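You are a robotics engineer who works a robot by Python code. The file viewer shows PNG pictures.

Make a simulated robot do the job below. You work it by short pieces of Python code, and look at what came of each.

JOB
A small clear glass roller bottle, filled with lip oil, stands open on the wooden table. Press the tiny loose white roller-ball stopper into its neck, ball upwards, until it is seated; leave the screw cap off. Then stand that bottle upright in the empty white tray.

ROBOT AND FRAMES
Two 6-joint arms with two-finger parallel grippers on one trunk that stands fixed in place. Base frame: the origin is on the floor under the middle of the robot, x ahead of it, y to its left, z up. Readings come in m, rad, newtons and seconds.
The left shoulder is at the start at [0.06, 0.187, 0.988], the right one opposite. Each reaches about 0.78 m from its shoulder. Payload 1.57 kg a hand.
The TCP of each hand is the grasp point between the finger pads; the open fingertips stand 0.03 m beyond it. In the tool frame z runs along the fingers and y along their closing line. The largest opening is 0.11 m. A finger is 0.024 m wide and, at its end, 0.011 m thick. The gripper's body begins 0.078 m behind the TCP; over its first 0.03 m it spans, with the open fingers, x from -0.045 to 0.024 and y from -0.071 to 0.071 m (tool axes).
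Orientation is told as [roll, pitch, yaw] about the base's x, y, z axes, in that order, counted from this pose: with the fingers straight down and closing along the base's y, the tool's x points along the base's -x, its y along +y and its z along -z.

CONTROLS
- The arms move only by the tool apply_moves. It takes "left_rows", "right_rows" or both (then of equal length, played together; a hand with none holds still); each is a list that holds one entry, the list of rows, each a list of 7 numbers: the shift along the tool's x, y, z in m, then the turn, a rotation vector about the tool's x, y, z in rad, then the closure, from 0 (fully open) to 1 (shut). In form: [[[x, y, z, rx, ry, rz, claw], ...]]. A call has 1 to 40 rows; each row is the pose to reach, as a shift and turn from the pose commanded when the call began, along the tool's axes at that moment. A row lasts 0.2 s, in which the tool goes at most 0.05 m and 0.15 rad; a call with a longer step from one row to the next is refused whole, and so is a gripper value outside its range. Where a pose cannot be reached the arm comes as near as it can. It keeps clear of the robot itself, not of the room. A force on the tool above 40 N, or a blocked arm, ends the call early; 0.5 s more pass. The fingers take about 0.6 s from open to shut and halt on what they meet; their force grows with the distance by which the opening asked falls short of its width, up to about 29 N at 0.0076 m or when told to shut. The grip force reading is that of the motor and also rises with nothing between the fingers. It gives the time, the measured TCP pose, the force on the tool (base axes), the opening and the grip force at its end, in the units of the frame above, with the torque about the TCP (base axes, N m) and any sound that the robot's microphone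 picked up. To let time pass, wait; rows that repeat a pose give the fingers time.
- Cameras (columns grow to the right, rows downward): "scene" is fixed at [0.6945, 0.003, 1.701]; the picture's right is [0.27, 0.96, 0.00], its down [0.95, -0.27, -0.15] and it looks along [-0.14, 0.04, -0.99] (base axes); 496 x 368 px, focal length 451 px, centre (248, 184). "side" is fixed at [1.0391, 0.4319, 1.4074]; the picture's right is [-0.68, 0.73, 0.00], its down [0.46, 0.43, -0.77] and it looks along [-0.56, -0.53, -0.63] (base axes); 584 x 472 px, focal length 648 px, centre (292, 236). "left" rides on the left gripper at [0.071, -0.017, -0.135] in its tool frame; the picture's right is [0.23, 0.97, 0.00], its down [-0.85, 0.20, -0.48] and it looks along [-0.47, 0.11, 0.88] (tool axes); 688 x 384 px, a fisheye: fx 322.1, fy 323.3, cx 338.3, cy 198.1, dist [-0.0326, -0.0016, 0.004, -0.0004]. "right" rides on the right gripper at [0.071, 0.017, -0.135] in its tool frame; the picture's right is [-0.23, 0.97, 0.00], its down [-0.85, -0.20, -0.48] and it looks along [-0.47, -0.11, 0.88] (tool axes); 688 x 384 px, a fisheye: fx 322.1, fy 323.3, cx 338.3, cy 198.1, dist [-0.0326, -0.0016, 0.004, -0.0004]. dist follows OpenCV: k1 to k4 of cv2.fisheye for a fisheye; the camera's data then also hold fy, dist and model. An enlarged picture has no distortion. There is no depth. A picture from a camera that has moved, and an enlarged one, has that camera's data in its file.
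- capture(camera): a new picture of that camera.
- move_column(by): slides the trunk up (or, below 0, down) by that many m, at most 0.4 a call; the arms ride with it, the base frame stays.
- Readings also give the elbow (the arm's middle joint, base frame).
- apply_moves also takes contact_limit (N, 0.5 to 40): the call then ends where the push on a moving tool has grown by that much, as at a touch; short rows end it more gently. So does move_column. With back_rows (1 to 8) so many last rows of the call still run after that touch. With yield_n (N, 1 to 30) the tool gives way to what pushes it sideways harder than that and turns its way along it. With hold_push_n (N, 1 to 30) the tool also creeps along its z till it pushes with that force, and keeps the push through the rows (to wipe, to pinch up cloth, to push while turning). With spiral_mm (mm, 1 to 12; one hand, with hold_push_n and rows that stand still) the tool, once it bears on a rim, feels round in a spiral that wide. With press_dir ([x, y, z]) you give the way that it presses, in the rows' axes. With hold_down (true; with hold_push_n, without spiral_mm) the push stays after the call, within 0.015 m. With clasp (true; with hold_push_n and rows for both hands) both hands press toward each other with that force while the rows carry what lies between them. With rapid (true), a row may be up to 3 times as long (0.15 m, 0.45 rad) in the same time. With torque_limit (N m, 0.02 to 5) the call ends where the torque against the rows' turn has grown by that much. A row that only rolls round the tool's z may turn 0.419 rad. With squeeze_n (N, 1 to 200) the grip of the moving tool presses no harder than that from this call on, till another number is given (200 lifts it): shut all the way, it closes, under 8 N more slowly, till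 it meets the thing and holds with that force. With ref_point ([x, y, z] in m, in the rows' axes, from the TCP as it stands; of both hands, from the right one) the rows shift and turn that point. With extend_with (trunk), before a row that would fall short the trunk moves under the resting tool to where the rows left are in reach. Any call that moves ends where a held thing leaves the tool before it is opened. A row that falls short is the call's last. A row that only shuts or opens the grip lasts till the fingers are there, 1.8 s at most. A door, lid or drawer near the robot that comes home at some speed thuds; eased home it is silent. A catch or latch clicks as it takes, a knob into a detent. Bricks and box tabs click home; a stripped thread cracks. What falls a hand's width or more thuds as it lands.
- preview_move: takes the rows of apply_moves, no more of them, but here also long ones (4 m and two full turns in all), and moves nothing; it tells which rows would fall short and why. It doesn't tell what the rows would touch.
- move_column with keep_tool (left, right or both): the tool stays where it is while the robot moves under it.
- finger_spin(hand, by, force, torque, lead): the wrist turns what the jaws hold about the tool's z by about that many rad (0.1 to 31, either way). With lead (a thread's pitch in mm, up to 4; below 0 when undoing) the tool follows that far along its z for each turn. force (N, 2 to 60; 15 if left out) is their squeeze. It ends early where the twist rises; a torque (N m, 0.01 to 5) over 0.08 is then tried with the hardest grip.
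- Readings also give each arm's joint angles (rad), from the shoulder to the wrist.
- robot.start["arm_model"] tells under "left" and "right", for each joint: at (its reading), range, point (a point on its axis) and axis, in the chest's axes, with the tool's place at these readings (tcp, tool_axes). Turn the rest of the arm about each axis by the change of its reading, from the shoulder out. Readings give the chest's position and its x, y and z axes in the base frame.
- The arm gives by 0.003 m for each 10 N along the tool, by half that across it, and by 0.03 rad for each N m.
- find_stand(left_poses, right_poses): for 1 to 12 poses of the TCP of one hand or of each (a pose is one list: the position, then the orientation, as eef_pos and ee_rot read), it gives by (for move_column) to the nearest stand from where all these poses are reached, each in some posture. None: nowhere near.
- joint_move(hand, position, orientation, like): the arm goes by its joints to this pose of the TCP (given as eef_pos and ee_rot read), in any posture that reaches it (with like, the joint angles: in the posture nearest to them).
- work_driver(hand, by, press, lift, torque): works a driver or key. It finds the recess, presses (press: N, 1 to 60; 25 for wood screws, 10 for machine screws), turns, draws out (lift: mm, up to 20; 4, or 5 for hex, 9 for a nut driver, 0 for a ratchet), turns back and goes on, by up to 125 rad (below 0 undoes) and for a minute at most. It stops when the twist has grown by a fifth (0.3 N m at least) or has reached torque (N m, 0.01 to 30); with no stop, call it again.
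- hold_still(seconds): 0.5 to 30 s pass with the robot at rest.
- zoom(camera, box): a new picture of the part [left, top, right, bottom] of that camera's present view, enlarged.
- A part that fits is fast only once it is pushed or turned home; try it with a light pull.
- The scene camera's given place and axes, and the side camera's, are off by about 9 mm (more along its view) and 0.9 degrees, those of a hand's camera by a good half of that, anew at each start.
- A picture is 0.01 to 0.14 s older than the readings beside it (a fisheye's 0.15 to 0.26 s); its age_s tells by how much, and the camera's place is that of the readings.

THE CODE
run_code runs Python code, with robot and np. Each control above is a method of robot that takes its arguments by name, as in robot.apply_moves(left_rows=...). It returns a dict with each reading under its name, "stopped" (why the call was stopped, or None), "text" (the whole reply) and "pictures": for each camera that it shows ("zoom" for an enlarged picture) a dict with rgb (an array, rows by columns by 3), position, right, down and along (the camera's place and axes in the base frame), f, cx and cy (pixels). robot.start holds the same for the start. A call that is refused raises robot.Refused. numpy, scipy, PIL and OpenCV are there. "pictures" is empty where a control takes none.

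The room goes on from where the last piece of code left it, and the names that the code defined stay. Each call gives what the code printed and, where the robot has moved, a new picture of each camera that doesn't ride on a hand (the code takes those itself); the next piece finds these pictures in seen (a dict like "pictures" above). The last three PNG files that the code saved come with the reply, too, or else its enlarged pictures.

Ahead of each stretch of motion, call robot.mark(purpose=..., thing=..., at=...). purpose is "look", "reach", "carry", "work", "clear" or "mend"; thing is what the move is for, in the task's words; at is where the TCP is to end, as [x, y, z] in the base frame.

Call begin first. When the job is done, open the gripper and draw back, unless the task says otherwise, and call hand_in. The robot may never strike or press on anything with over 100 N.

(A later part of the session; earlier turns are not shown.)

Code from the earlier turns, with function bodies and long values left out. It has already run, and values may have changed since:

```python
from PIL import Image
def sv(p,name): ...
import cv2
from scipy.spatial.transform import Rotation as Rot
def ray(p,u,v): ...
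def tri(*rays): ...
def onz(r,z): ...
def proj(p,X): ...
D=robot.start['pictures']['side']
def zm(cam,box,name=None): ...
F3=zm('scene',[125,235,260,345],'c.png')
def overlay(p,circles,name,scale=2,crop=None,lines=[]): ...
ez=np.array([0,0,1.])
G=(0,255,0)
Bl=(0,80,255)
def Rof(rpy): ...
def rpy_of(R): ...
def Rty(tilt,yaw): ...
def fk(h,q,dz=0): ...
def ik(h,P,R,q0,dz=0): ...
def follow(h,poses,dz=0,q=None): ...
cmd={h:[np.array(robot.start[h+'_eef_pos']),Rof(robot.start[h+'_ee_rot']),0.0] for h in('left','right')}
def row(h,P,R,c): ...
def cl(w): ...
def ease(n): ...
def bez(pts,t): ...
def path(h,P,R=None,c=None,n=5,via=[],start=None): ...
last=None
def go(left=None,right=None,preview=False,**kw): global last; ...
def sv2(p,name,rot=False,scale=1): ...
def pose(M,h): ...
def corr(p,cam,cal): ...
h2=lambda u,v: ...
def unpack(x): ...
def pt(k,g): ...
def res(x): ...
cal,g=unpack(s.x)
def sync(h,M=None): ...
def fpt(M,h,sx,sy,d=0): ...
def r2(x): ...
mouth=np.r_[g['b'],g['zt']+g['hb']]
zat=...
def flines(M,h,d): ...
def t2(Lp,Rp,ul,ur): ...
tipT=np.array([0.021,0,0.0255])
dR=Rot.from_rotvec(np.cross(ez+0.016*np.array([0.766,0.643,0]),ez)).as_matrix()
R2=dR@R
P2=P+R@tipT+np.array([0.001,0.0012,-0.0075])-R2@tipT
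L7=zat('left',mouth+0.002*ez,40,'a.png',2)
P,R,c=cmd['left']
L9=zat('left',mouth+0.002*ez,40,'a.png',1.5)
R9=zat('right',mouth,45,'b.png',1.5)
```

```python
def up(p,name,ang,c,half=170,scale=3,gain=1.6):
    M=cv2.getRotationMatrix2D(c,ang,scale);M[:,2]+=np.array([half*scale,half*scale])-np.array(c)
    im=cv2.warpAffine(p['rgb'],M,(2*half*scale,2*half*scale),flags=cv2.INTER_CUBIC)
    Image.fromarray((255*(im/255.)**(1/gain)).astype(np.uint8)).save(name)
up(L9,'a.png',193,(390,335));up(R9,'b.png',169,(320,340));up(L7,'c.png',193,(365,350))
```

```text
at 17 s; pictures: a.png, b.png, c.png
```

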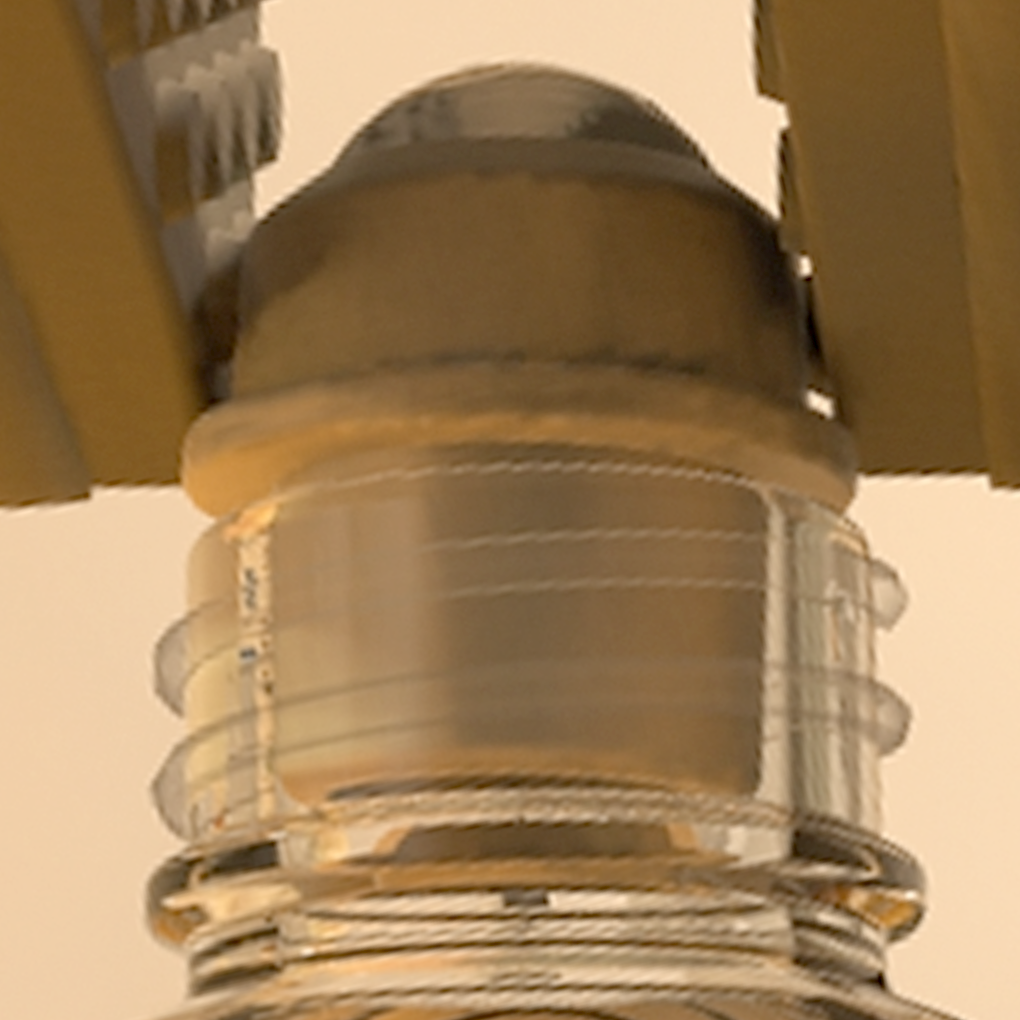

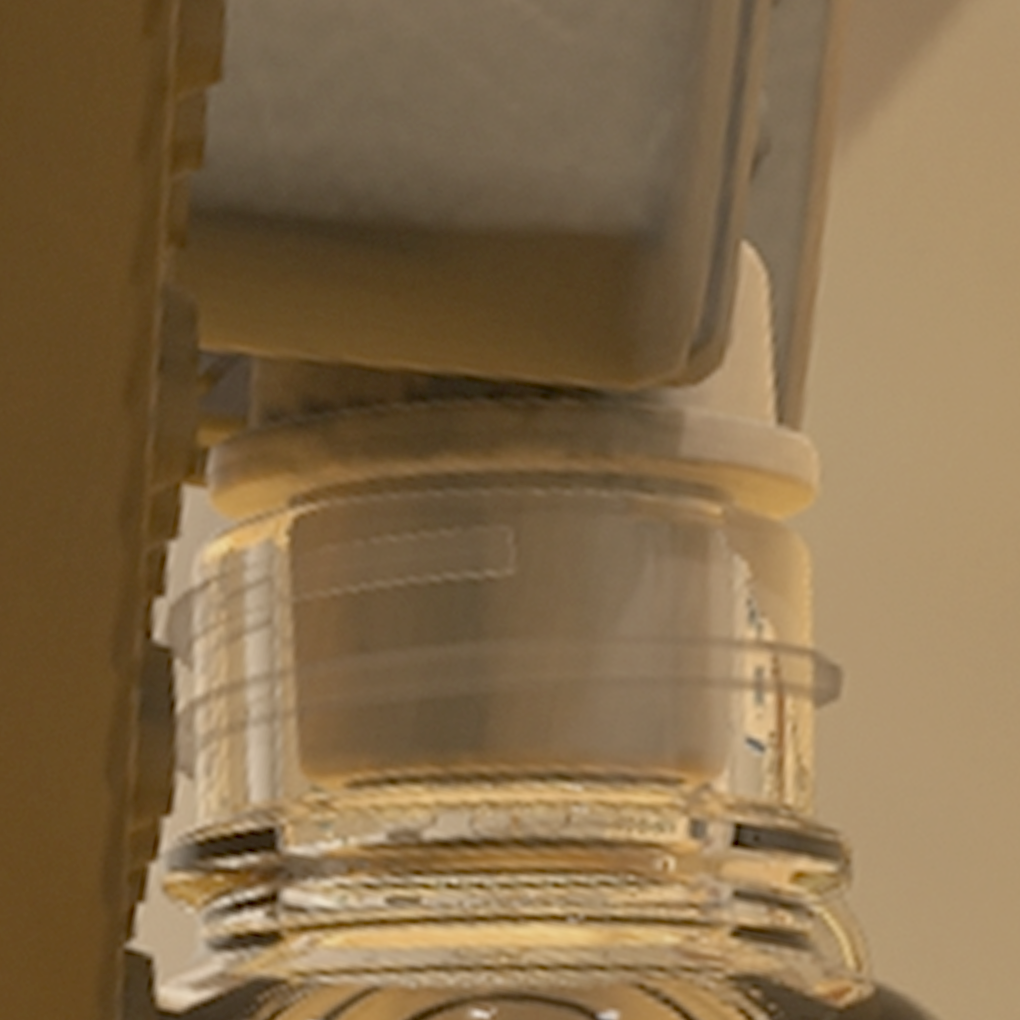

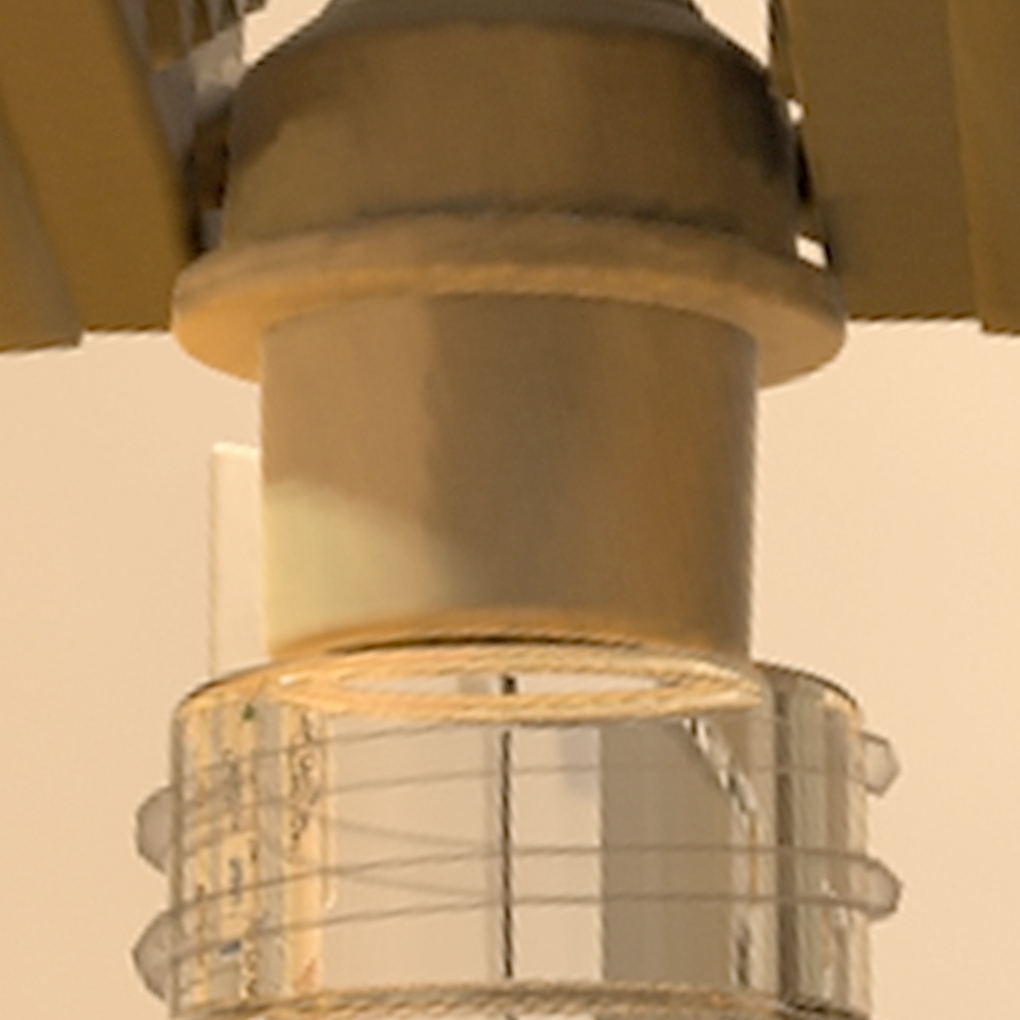

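```python
P,R,c=cmd['left']
go([[P+np.array([-0.0005,0,-0.0056])*i/7,R,1.0] for i in range(1,8)],contact_limit=17,squeeze_n=24)
M10=dict(last)
L10=zat('left',mouth+0.002*ez,40);R10=zat('right',mouth,45)
up(L10,'a.png',193,(390,335));up(R10,'b.png',169,(320,340))
```

```text
time_s: 18.9
left_eef_pos: [0.6788, 0.0581, 0.8231]
left_ee_rot: [0.208, -1.457, -1.083]
left_wrist_force: [-2.2, -2.2, 22.3]
left_ft_torque: [-0.44, -0.21, -0.04]
left_width: 0.0112
left_grip_force: 28.9
left_joint angles: [0.122, 1.314, 0.0, 1.161, 1.972, 1.134, -2.555]
left_elbow: [0.344, 0.2217, 1.0254]
right_eef_pos: [0.6828, 0.029, 0.7813]
right_ee_rot: [-0.007, -1.08, 0.916]
right_wrist_force: [4.3, 1.7, 0.6]
right_ft_torque: [0.0, -0.01, -0.08]
right_width: 0.0219
right_grip_force: 9.7
right_joint angles: [-0.098, 1.278, 0.0, 1.019, 1.651, 0.696, -2.14]
right_elbow: [0.3424, -0.1626, 1.0386]
left joints allow a turn about the tool's z of: [0.349, -5.411]
trunk travel left (down, up): [-0.516, 0.474]
chest position: [-0.0004, 0.0002, 0.9877]
chest axes: [[1.0, 0.0, -0.0002], [0.0, 1.0, -0.0001], [0.0002, 0.0001, 1.0]]
heard: snap
at 19 s; pictures: scene, side, a.png, b.png
```

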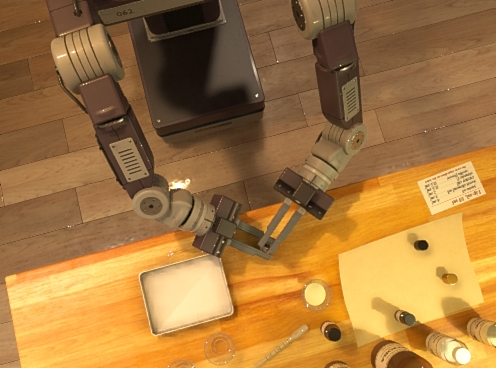

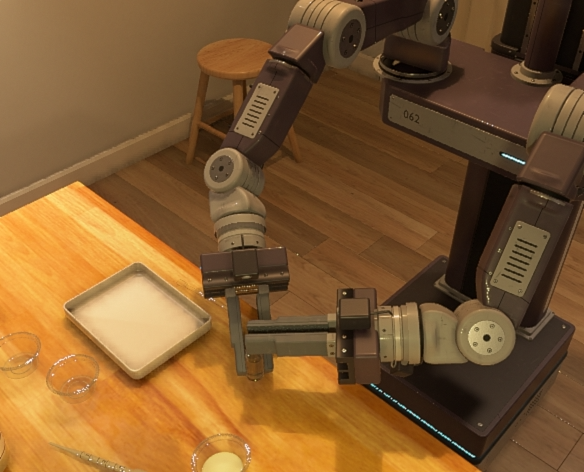

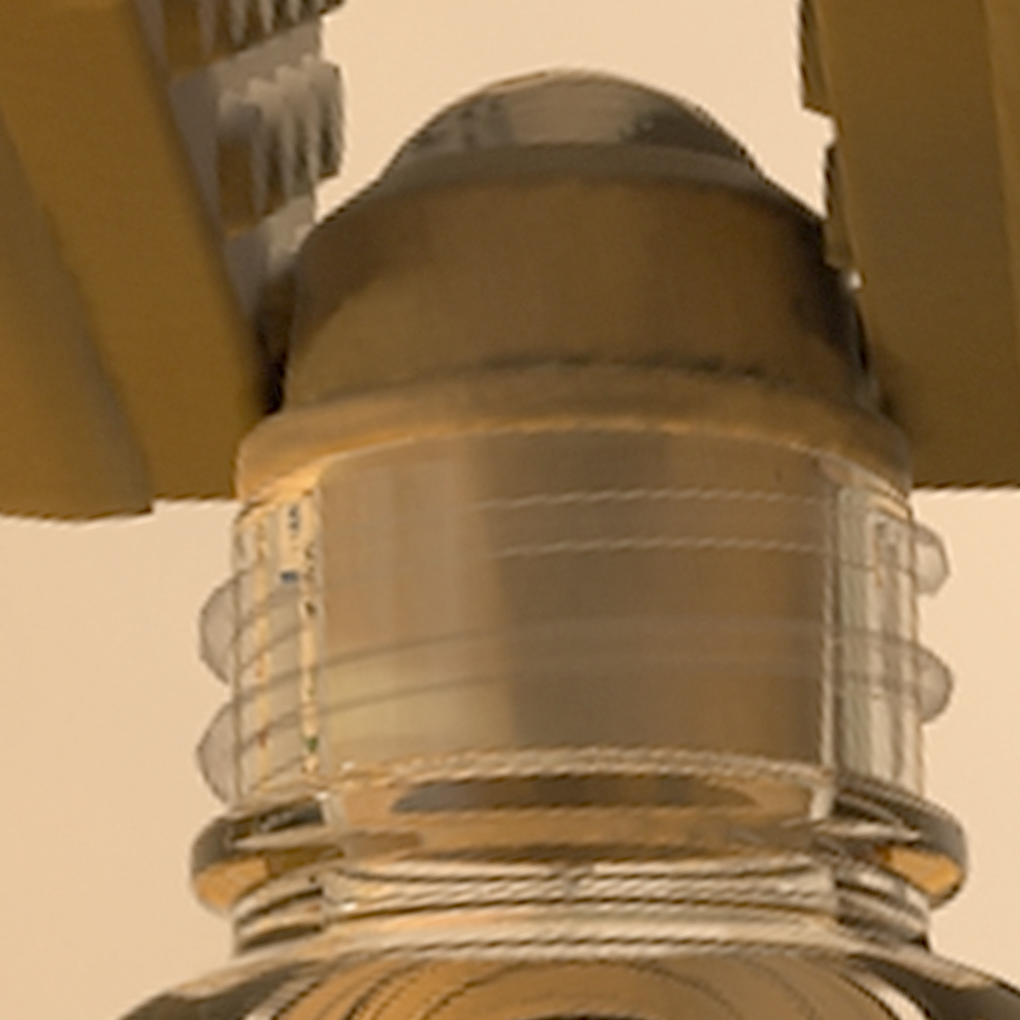

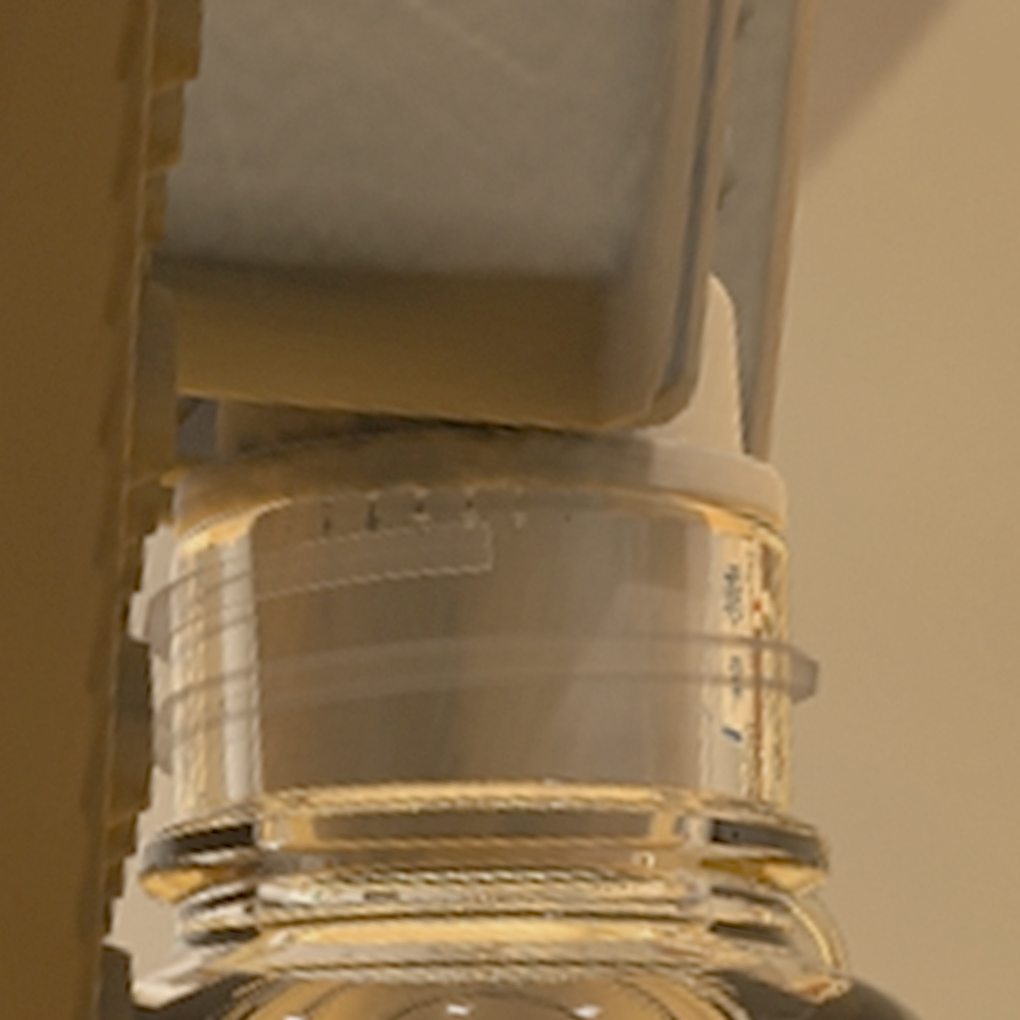

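```python
P,R,c=cmd['left']
Pp=P+0.0112*ez
robot.mark(purpose='work',thing='roller-ball stopper, light pull to check the fit',at=[float(x) for x in Pp])
go(path('left',Pp,R,1.0,6)+[[Pp,R,1.0]]*2)
M11=dict(last)
L11=zat('left',mouth+0.002*ez,40);R11=zat('right',mouth,45)
up(L11,'a.png',193,(390,335));up(R11,'b.png',169,(320,340))
```

```text
time_s: 20.6
left_eef_pos: [0.6795, 0.0579, 0.8237]
left_ee_rot: [0.151, -1.431, -1.023]
left_wrist_force: [1.0, 1.1, -0.7]
left_mean force: [0.0, 0.73, 0.62]
left_ft_torque: [-0.05, -0.03, 0.05]
left_width: 0.0113
left_grip_force: 28.8
left_joint angles: [0.119, 1.283, 0.0, 1.194, 1.965, 1.114, -2.553]
left_elbow: [0.3418, 0.2219, 1.0365]
right_eef_pos: [0.6832, 0.0288, 0.7815]
right_ee_rot: [-0.004, -1.081, 0.915]
right_wrist_force: [0.0, -0.4, -0.3]
right_mean force: [-0.09, 0.09, -0.18]
right_ft_torque: [0.03, 0.01, -0.03]
right_width: 0.0219
right_grip_force: 9.8
right_joint angles: [-0.096, 1.267, 0.0, 1.033, 1.656, 0.702, -2.147]
right_elbow: [0.3392, -0.1609, 1.0405]
left joints allow a turn about the tool's z of: [0.349, -5.411]
trunk travel left (down, up): [-0.516, 0.474]
chest position: [0.0032, 0.0005, 0.9869]
chest axes: [[1.0, 0.0001, -0.0027], [-0.0001, 1.0, -0.0003], [0.0027, 0.0003, 1.0]]
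at 21 s; pictures: scene, side, a.png, b.png
```

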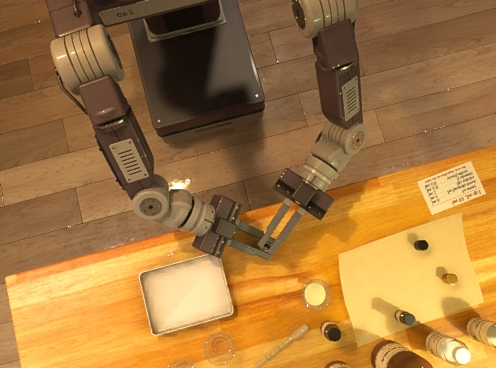

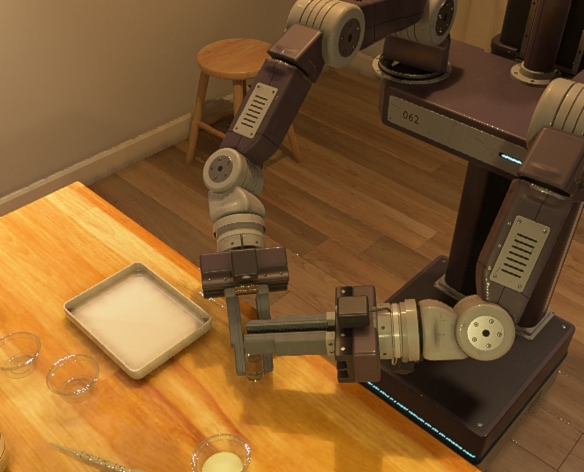

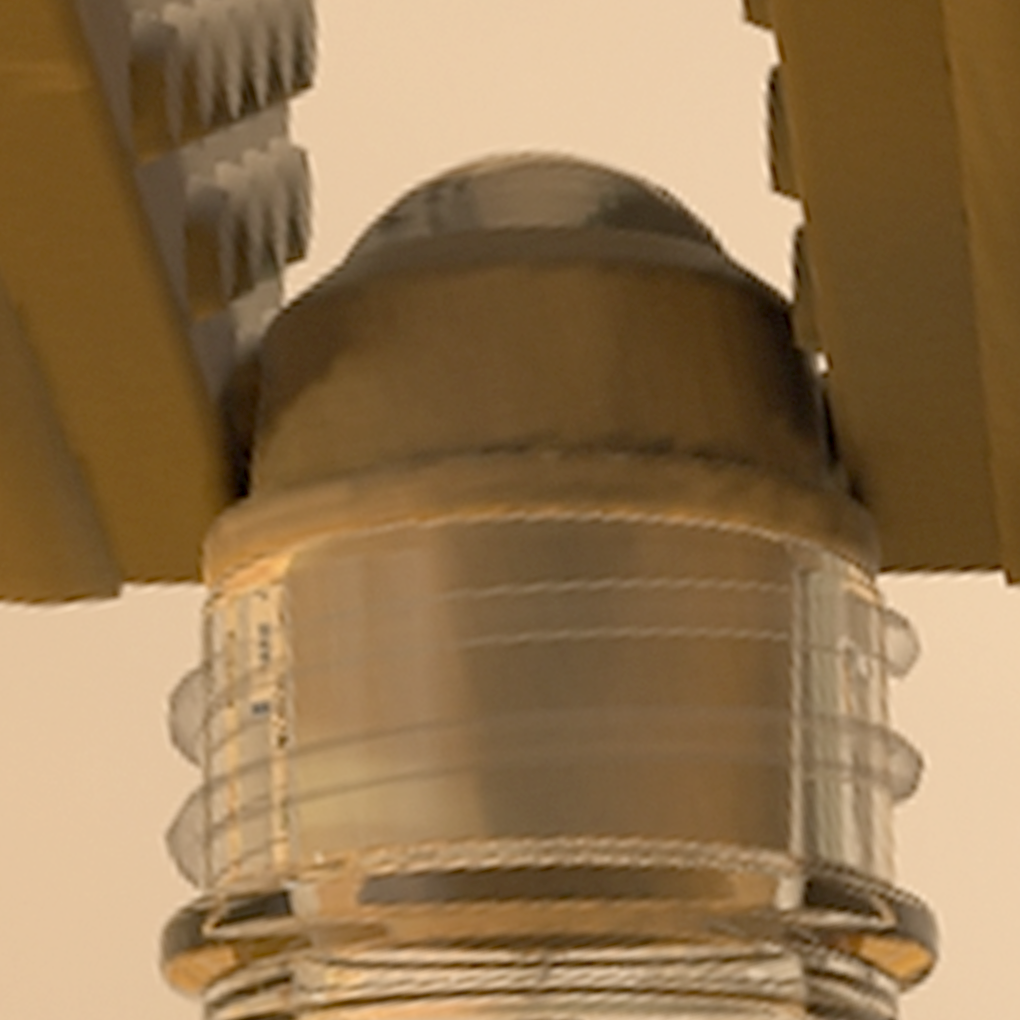

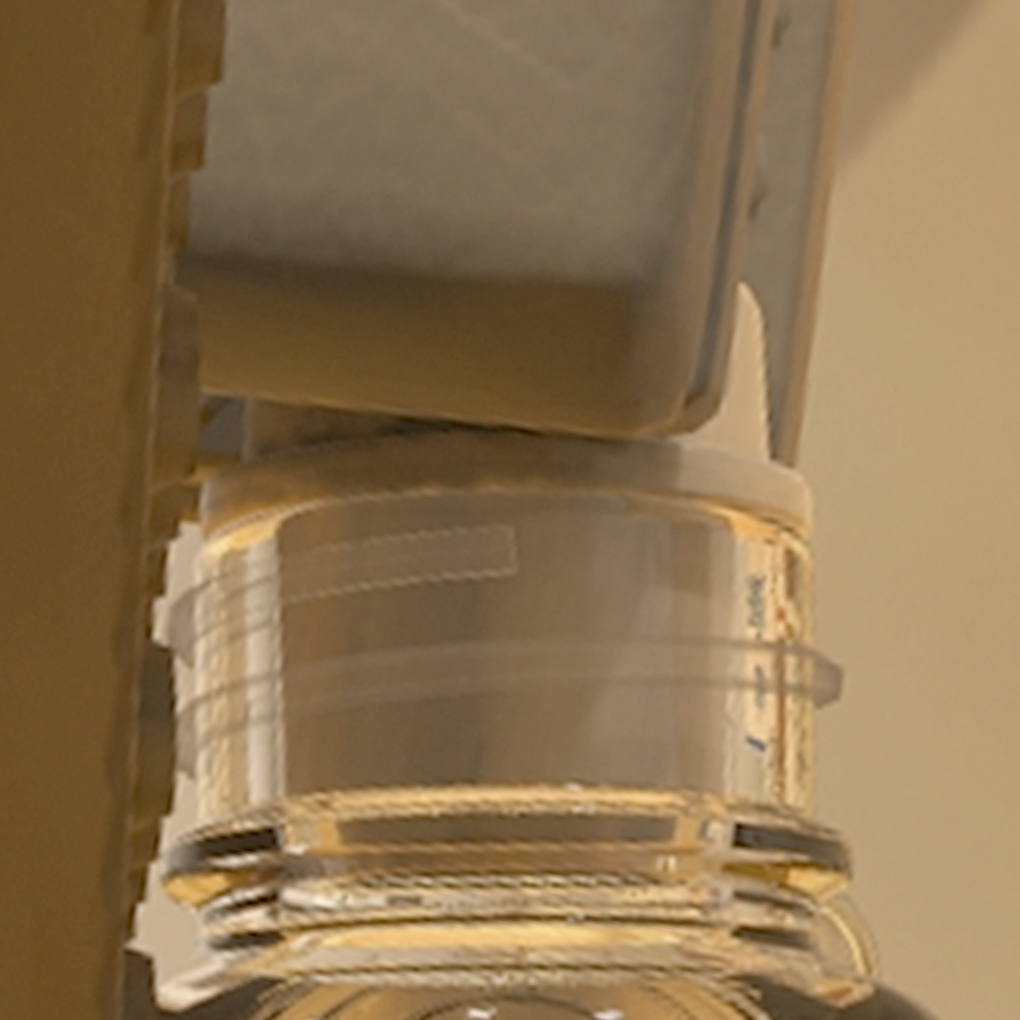

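```python
P,R,c=cmd['left']
Pp=P+0.0035*ez
go(path('left',Pp,R,1.0,3)+[[Pp,R,1.0]]*2)
M12=dict(last)
L12=zat('left',mouth+0.003*ez,40);R12=zat('right',mouth+0.001*ez,45)
up(L12,'a.png',193,(390,335));up(R12,'b.png',169,(320,340))
Fc=corr(F3,'scene',cal);Dc=corr(D,'side',cal)
for a,b in [((71,128),(137,263)),((336,61),(212,320)),((383,263),(137,376)),((116,335),(64,306))]:
    print(tri(ray(Fc,*a),ray(Dc,*b)))
```

```text
time_s: 21.7
left_eef_pos: [0.6777, 0.0582, 0.8279]
left_ee_rot: [0.142, -1.427, -1.015]
left_wrist_force: [0.5, -0.6, -6.5]
left_mean force: [0.3, -0.14, -5.9]
left_ft_torque: [0.08, 0.02, 0.06]
left_width: 0.0113
left_grip_force: 28.6
left_joint angles: [0.117, 1.271, 0.0, 1.201, 1.958, 1.107, -2.545]
left_elbow: [0.3391, 0.222, 1.0406]
right_eef_pos: [0.6845, 0.0287, 0.7855]
right_ee_rot: [-0.004, -1.089, 0.913]
right_wrist_force: [0.9, 0.6, 6.4]
right_mean force: [-0.41, -0.34, 5.05]
right_ft_torque: [0.04, -0.02, -0.07]
right_width: 0.0219
right_grip_force: 10.3
right_joint angles: [-0.094, 1.262, 0.0, 1.042, 1.67, 0.705, -2.161]
right_elbow: [0.3401, -0.1631, 1.042]
left joints allow a turn about the tool's z of: [0.349, -5.411]
trunk travel left (down, up): [-0.516, 0.474]
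chest position: [0.0032, 0.0005, 0.987]
chest axes: [[1.0, 0.0, -0.0026], [0.0, 1.0, -0.0003], [0.0026, 0.0003, 1.0]]
(array([ 0.6762, -0.2222,  0.7675]), [np.float64(0.0015865246565770301), np.float64(0.001586524656576992)])
(array([ 0.6784, -0.0546,  0.7697]), [np.float64(0.0002523095045301363), np.float64(0.00025230950453011255)])
(array([ 0.8014, -0.0575,  0.762 ]), [np.float64(0.0017381980977586602), np.float64(0.0017381980977587426)])
(array([ 0.8   , -0.2224,  0.7687]), [np.float64(0.0004102859402007948), np.float64(0.00041028594020084744)])
at 22 s; pictures: scene, side, a.png, b.png
```

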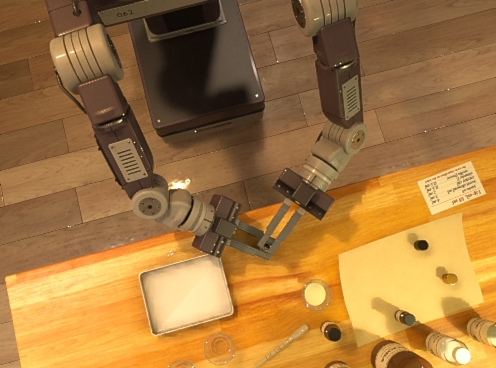

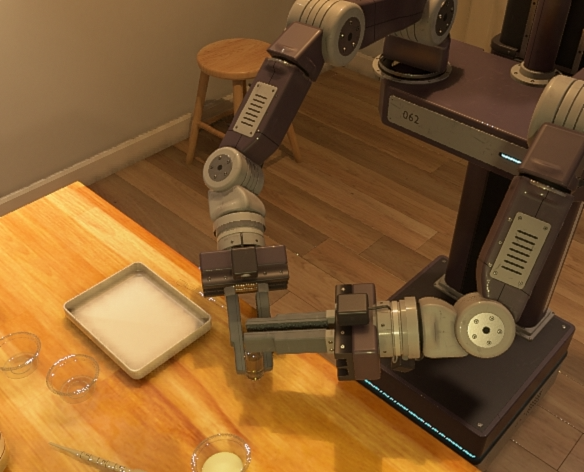

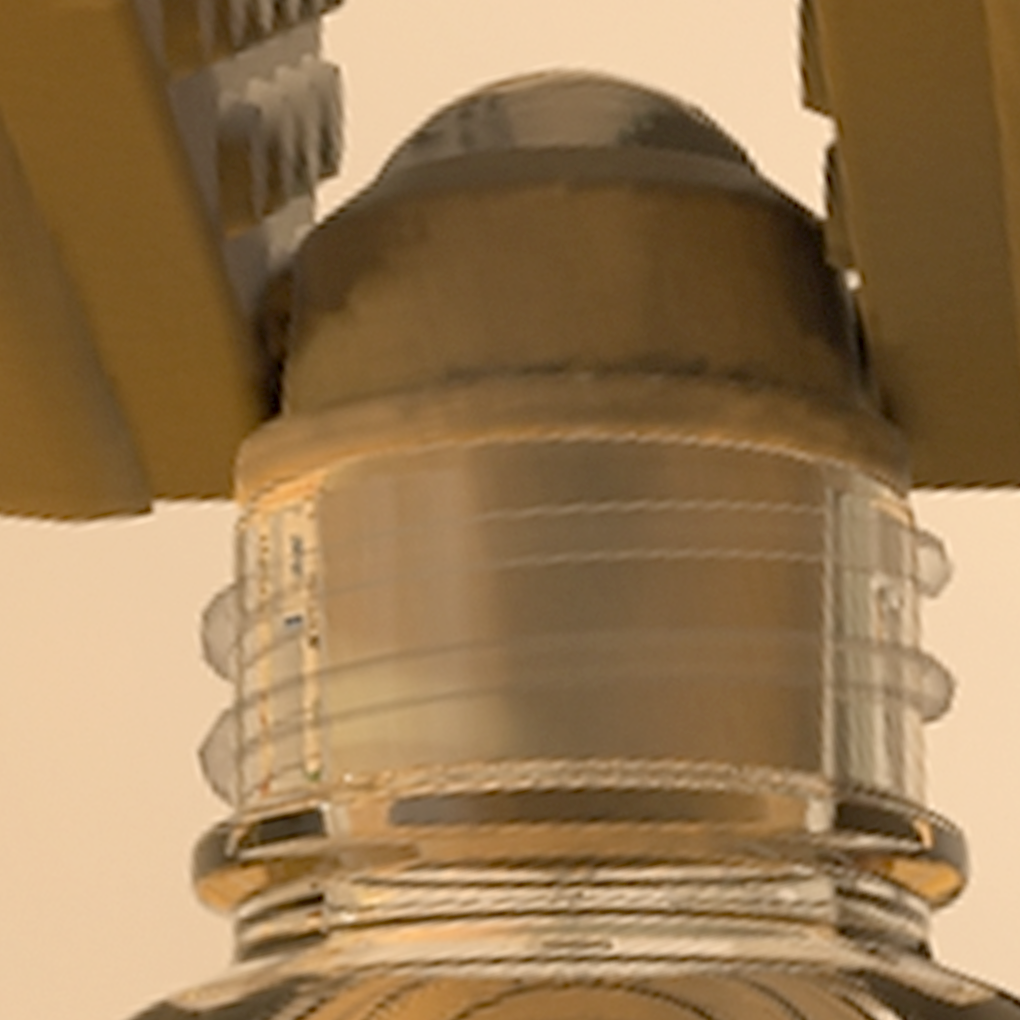

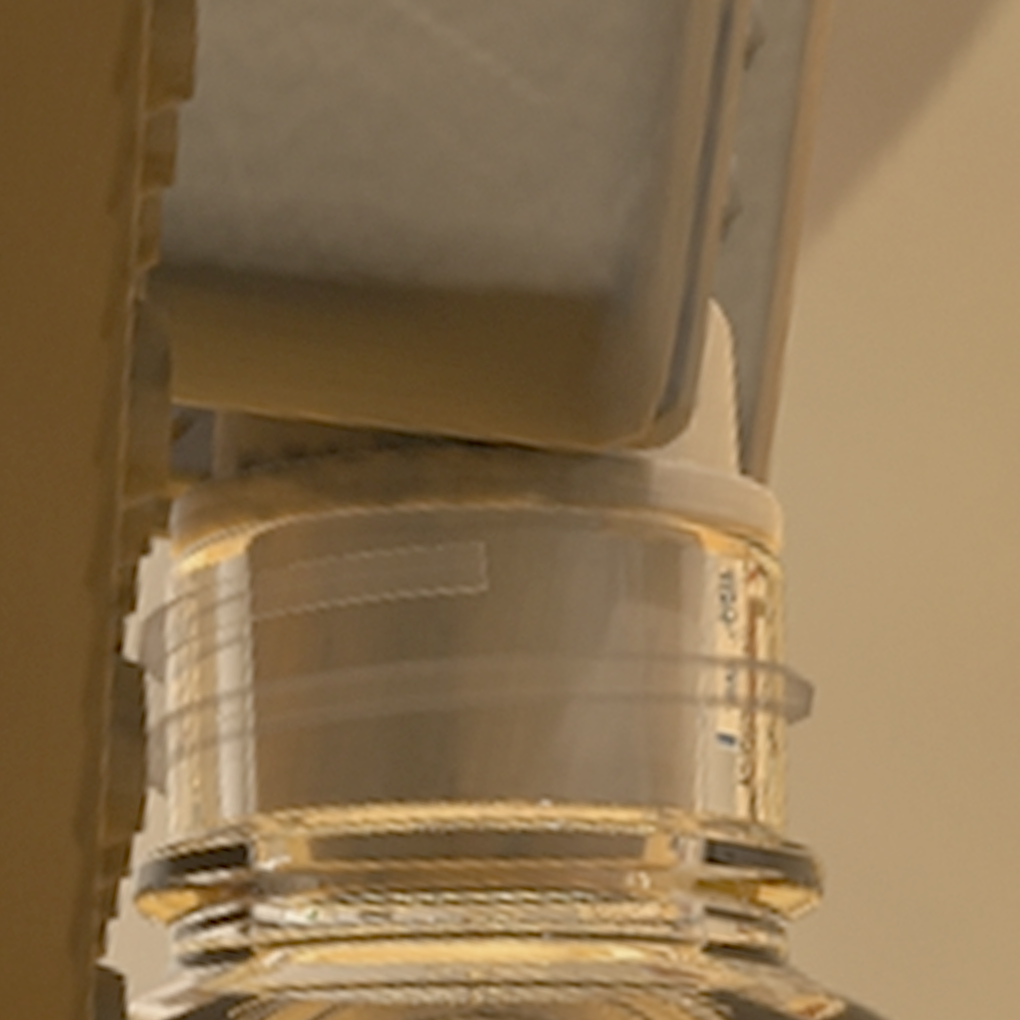

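```python
P,R,c=cmd['left']
Pd=P-0.0028*ez
Pb=Pd-0.09*R[:,2]+0.07*ez
robot.mark(purpose='clear',thing='roller-ball stopper',at=[float(x) for x in Pb])
lp=[[Pd,R,1.0],[Pd,R,cl(0.023)]]
lp+=path('left',Pb,R,cl(0.05),7,via=[Pd+0.03*ez-0.015*R[:,2]],start=lp[-1])
r=go(lp)
if not r['stopped'] and r['left_width']>0.04:
    P,R,c=cmd['right']
    Rt=Rot.from_rotvec(np.radians(-22)*ez).as_matrix()@R
    o=np.array([0,0,0.016])
    PT=P+R@o+np.array([0.738-0.6923,-0.139-0.0413,0])-Rt@o
    rp=path('right',PT+0.012*ez,Rt,1.0,14,via=[P+0.075*ez,PT+0.08*ez])
    if go(right=rp,preview=True).startswith('every row'):
        robot.mark(purpose='carry',thing='roller bottle into the white tray',at=[float(x) for x in PT+0.002*ez])
        go(right=rp)
        M13=dict(last)
        tb=np.array([0.738,-0.139,g['zt']])
        R13=zat('right',tb+0.035*ez,95,'a.png');D13=zat('side',tb+0.03*ez,60,'b.png');L13=zat('left',tb+0.04*ez,40,'c.png')
```

```text
time_s: 24.4
left_eef_pos: [0.6226, 0.1282, 0.9076]
left_ee_rot: [0.134, -1.427, -1.007]
left_wrist_force: [-0.1, -0.3, -0.8]
left_ft_torque: [0.0, -0.01, -0.05]
left_width: 0.0508
left_grip_force: 0.1
left_joint angles: [0.298, 0.942, 0.0, 1.578, 1.822, 1.225, -2.557]
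left_elbow: [0.3, 0.2637, 1.1244]
right_eef_pos: [0.6827, 0.0298, 0.7829]
right_ee_rot: [-0.005, -1.085, 0.916]
right_wrist_force: [-0.4, -0.9, 0.1]
right_ft_torque: [-0.01, 0.04, -0.02]
right_width: 0.0219
right_grip_force: 10.3
right_joint angles: [-0.096, 1.269, 0.0, 1.035, 1.663, 0.703, -2.155]
right_elbow: [0.3429, -0.1615, 1.0389]
left joints allow a turn about the tool's z of: [0.349, -5.411]
trunk travel left (down, up): [-0.516, 0.474]
chest position: [0.0029, 0.0007, 0.987]
chest axes: [[1.0, 0.0, -0.0023], [0.0, 1.0, -0.0005], [0.0023, 0.0005, 1.0]]
every row is in reach
time_s: 28.2
left_eef_pos: [0.6241, 0.1283, 0.9085]
left_ee_rot: [0.134, -1.429, -1.007]
left_wrist_force: [-0.1, 0.0, -0.1]
left_ft_torque: [-0.03, 0.0, 0.01]
left_width: 0.0508
left_grip_force: 0.1
left_joint angles: [0.298, 0.942, 0.0, 1.578, 1.822, 1.225, -2.557]
left_elbow: [0.3, 0.2637, 1.1244]
right_eef_pos: [0.7249, -0.1452, 0.794]
right_ee_rot: [0.002, -1.082, 0.525]
right_wrist_force: [0.7, 0.5, -1.2]
right_ft_torque: [0.0, 0.02, -0.01]
right_width: 0.0219
right_grip_force: 9.9
right_joint angles: [0.136, 1.196, 0.0, 1.147, 1.843, 0.599, -2.246]
right_elbow: [0.3347, -0.2239, 1.0615]
right joints allow a turn about the tool's z of: [5.236, -0.698]
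trunk travel left (down, up): [-0.516, 0.474]
chest position: [0.003, 0.0003, 0.987]
chest axes: [[1.0, 0.0, -0.0024], [0.0, 1.0, -0.0001], [0.0024, 0.0001, 1.0]]
Traceback (most recent call last):
  File "code28", line 20, in <module>
    R13=zat('right',tb+0.035*ez,95,'a.png');D13=zat('side',tb+0.03*ez,60,'b.png');L13=zat('left',tb+0.04*ez,40,'c.png')
                                                                                      ~~~^^^^^^^^^^^^^^^^^^^^^^^^^^^^^^
  File "code17", line 20, in zat
    z=zm(cam,[u-half,v-half,u+half,v+half])
  File "code3", line 3, in zm
    p=robot.zoom(camera=cam,box=[int(round(b)) for b in box])['pictures']['zoom']
      ~~~~~~~~~~^^^^^^^^^^^^^^^^^^^^^^^^^^^^^^^^^^^^^^^^^^^^^
Refused: -12 is not a number from 0 to 384
at 28 s; pictures: scene, side, a.png, b.png
```

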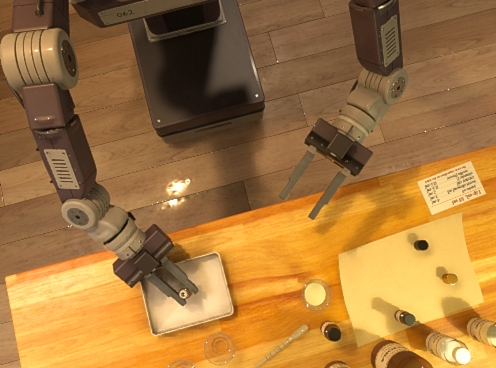

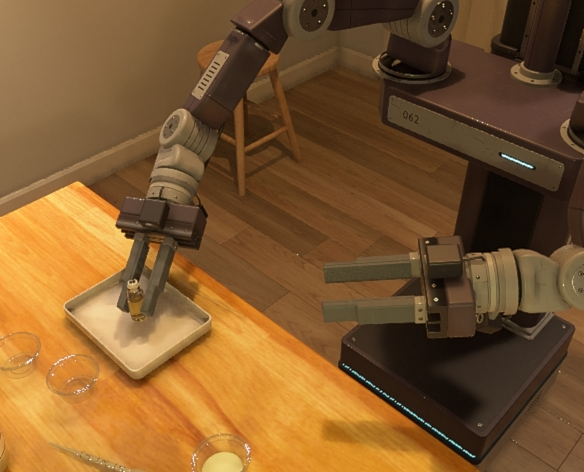

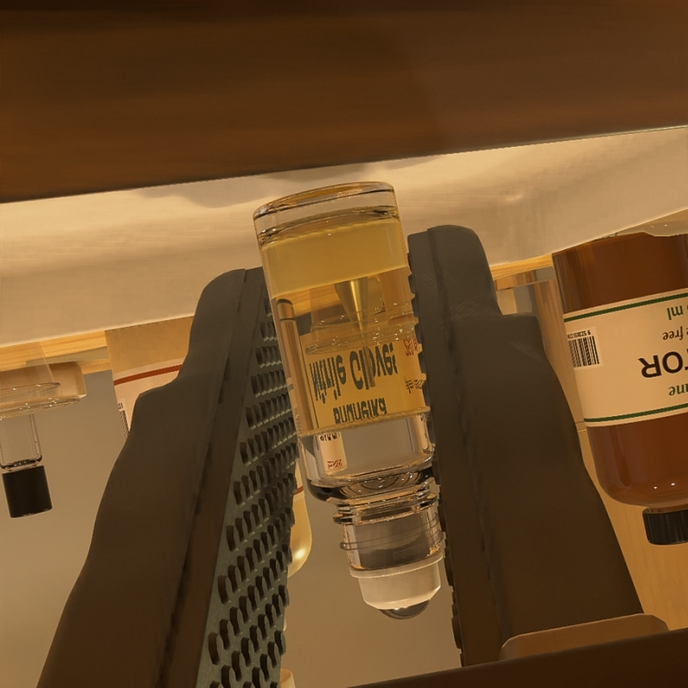

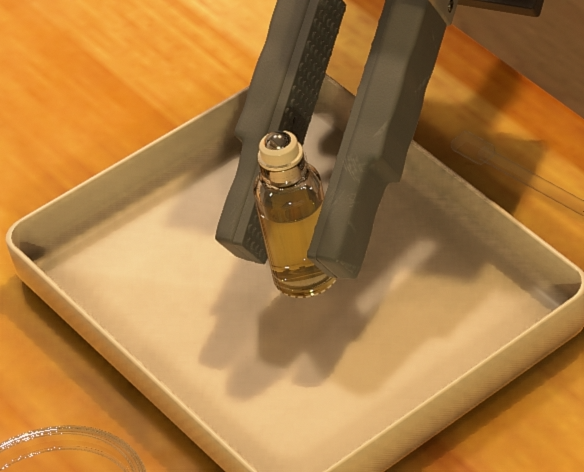

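```python
P,R,c=cmd['right']
r=go(right=[[P-d*ez,R,1.0] for d in (0.003,0.0055,0.0075,0.009,0.010,0.011,0.012,0.013,0.014)],contact_limit=2.5)
M14=dict(last)
R14=zat('right',tb+0.03*ez,95,'a.png');D14=zat('side',tb+0.03*ez,50)
pc=corr(D14,'side',cal);Pm,Rm=pose(M14,'right');ax=Pm+0.018*Rm[:,2];ax[2]=g['zt']+0.002
overlay(pc,[(ax,0.011,Bl),(ax+0.057*ez,0.0073,Bl)],'b.png',2,None,[(ax,ax+0.066*ez,G)])
```

```text
time_s: 29.9
left_eef_pos: [0.6241, 0.1284, 0.9084]
left_ee_rot: [0.134, -1.429, -1.007]
left_wrist_force: [-0.2, 0.2, 0.0]
left_ft_torque: [-0.03, 0.01, 0.02]
left_width: 0.0508
left_grip_force: 0.1
left_joint angles: [0.298, 0.944, 0.0, 1.578, 1.82, 1.225, -2.557]
left_elbow: [0.3, 0.2637, 1.1244]
right_eef_pos: [0.725, -0.1461, 0.7856]
right_ee_rot: [0.0, -1.082, 0.526]
right_wrist_force: [0.7, 0.3, -0.1]
right_ft_torque: [0.01, 0.0, -0.02]
right_width: 0.0219
right_grip_force: 10.3
right_joint angles: [0.138, 1.222, 0.0, 1.126, 1.848, 0.602, -2.255]
right_elbow: [0.338, -0.2274, 1.0519]
right joints allow a turn about the tool's z of: [5.236, -0.698]
trunk travel left (down, up): [-0.516, 0.474]
chest position: [0.0029, 0.0004, 0.9869]
chest axes: [[1.0, 0.0, -0.0023], [0.0, 1.0, -0.0002], [0.0023, 0.0002, 1.0]]
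stopped in row 6 (right hand): the force on the tool changed by as much as was asked; the commanded pose now lies on the row's line, as far along as the tool got
STOPPED stopped in row 6 (right hand): the force on the tool changed by as much as was asked; the commanded pose now lies on the row's line, as far along as the tool got
at 30 s; pictures: scene, side, a.png, b.png
```

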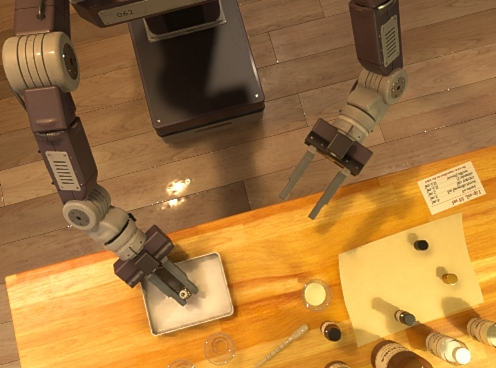

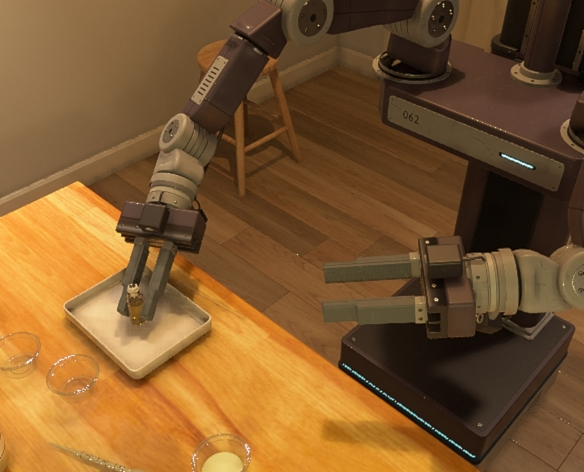

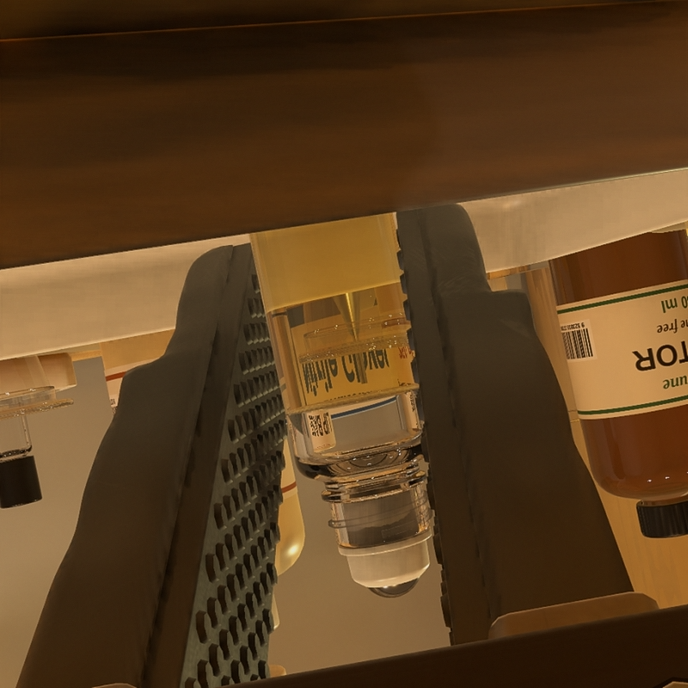

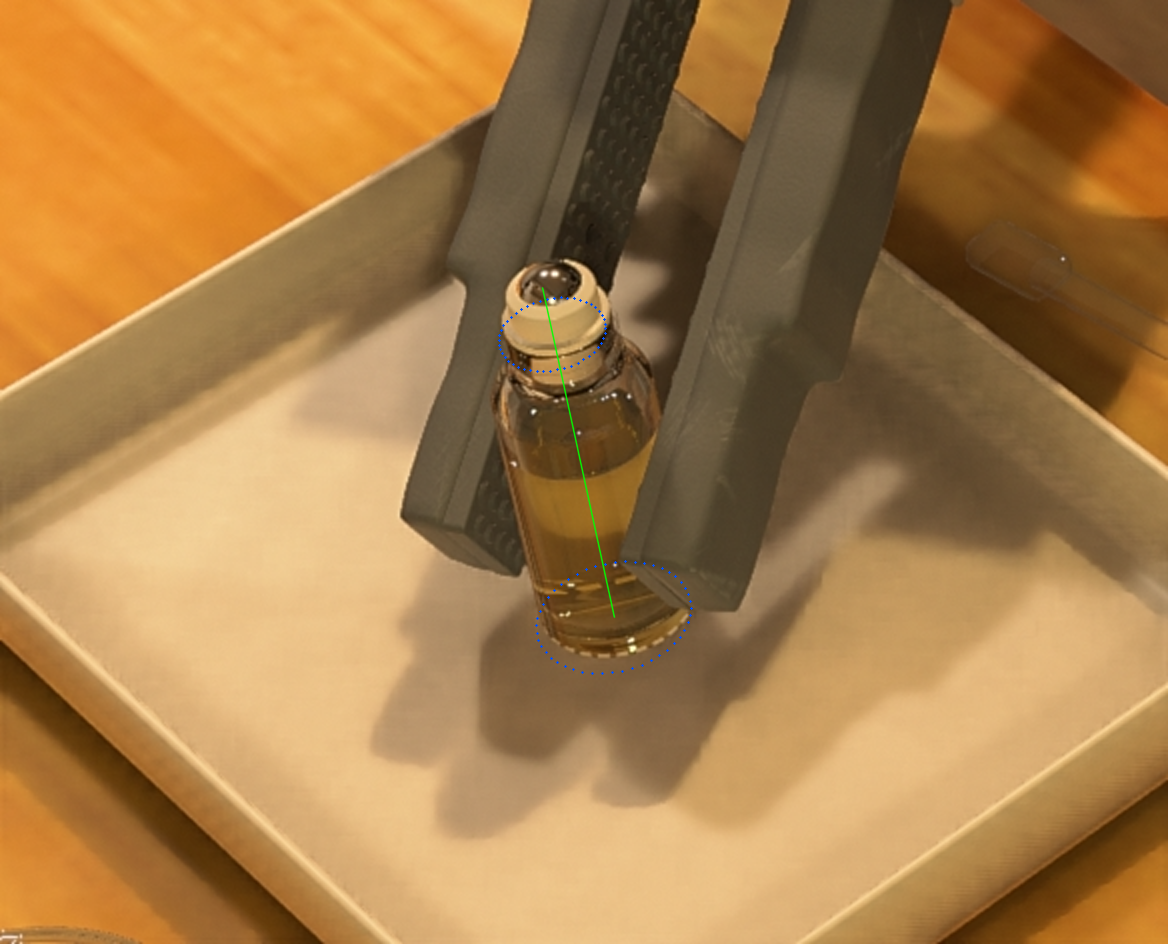

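```python
sync('right');P,R,c=cmd['right']
Pd=P-0.0007*ez
Pb=Pd-0.10*R[:,2]+0.045*ez
robot.mark(purpose='clear',thing='roller bottle',at=[float(x) for x in Pb])
rp=[[Pd,R,1.0],[Pd,R,cl(0.042)]]
rp+=path('right',Pb,R,cl(0.06),8,via=[Pd-0.05*R[:,2]],start=rp[-1])
go(right=rp)
Rf=zat('right',tb+0.05*ez,32);up(Rf,'a.png',169,(344,344),half=340,scale=1,gain=1.2)
Df=zat('side',tb+0.035*ez,34,'b.png',1.5);Sf=zm('scene',[125,190,365,368],'c.png')
```

```text
time_s: 32.7
left_eef_pos: [0.6242, 0.1282, 0.9084]
left_ee_rot: [0.134, -1.429, -1.007]
left_wrist_force: [-0.4, -0.3, -0.3]
left_ft_torque: [0.02, 0.04, -0.01]
left_width: 0.0508
left_grip_force: 0.0
left_joint angles: [0.298, 0.944, 0.0, 1.576, 1.82, 1.225, -2.555]
left_elbow: [0.3, 0.2637, 1.1244]
right_eef_pos: [0.6491, -0.1912, 0.8783]
right_ee_rot: [-0.009, -1.083, 0.54]
right_wrist_force: [-0.4, -0.6, 0.3]
right_ft_torque: [0.01, 0.02, 0.02]
right_width: 0.0588
right_grip_force: 0.1
right_joint angles: [0.276, 0.798, 0.0, 1.634, 1.819, 0.717, -2.353]
right_elbow: [0.2787, -0.249, 1.1654]
right joints allow a turn about the tool's z of: [5.236, -0.524]
trunk travel left (down, up): [-0.516, 0.474]
chest position: [0.0027, 0.0002, 0.987]
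chest axes: [[1.0, 0.0, -0.0022], [0.0, 1.0, 0.0], [0.0022, 0.0, 1.0]]
at 33 s; pictures: scene, side, a.png, b.png, c.png
```

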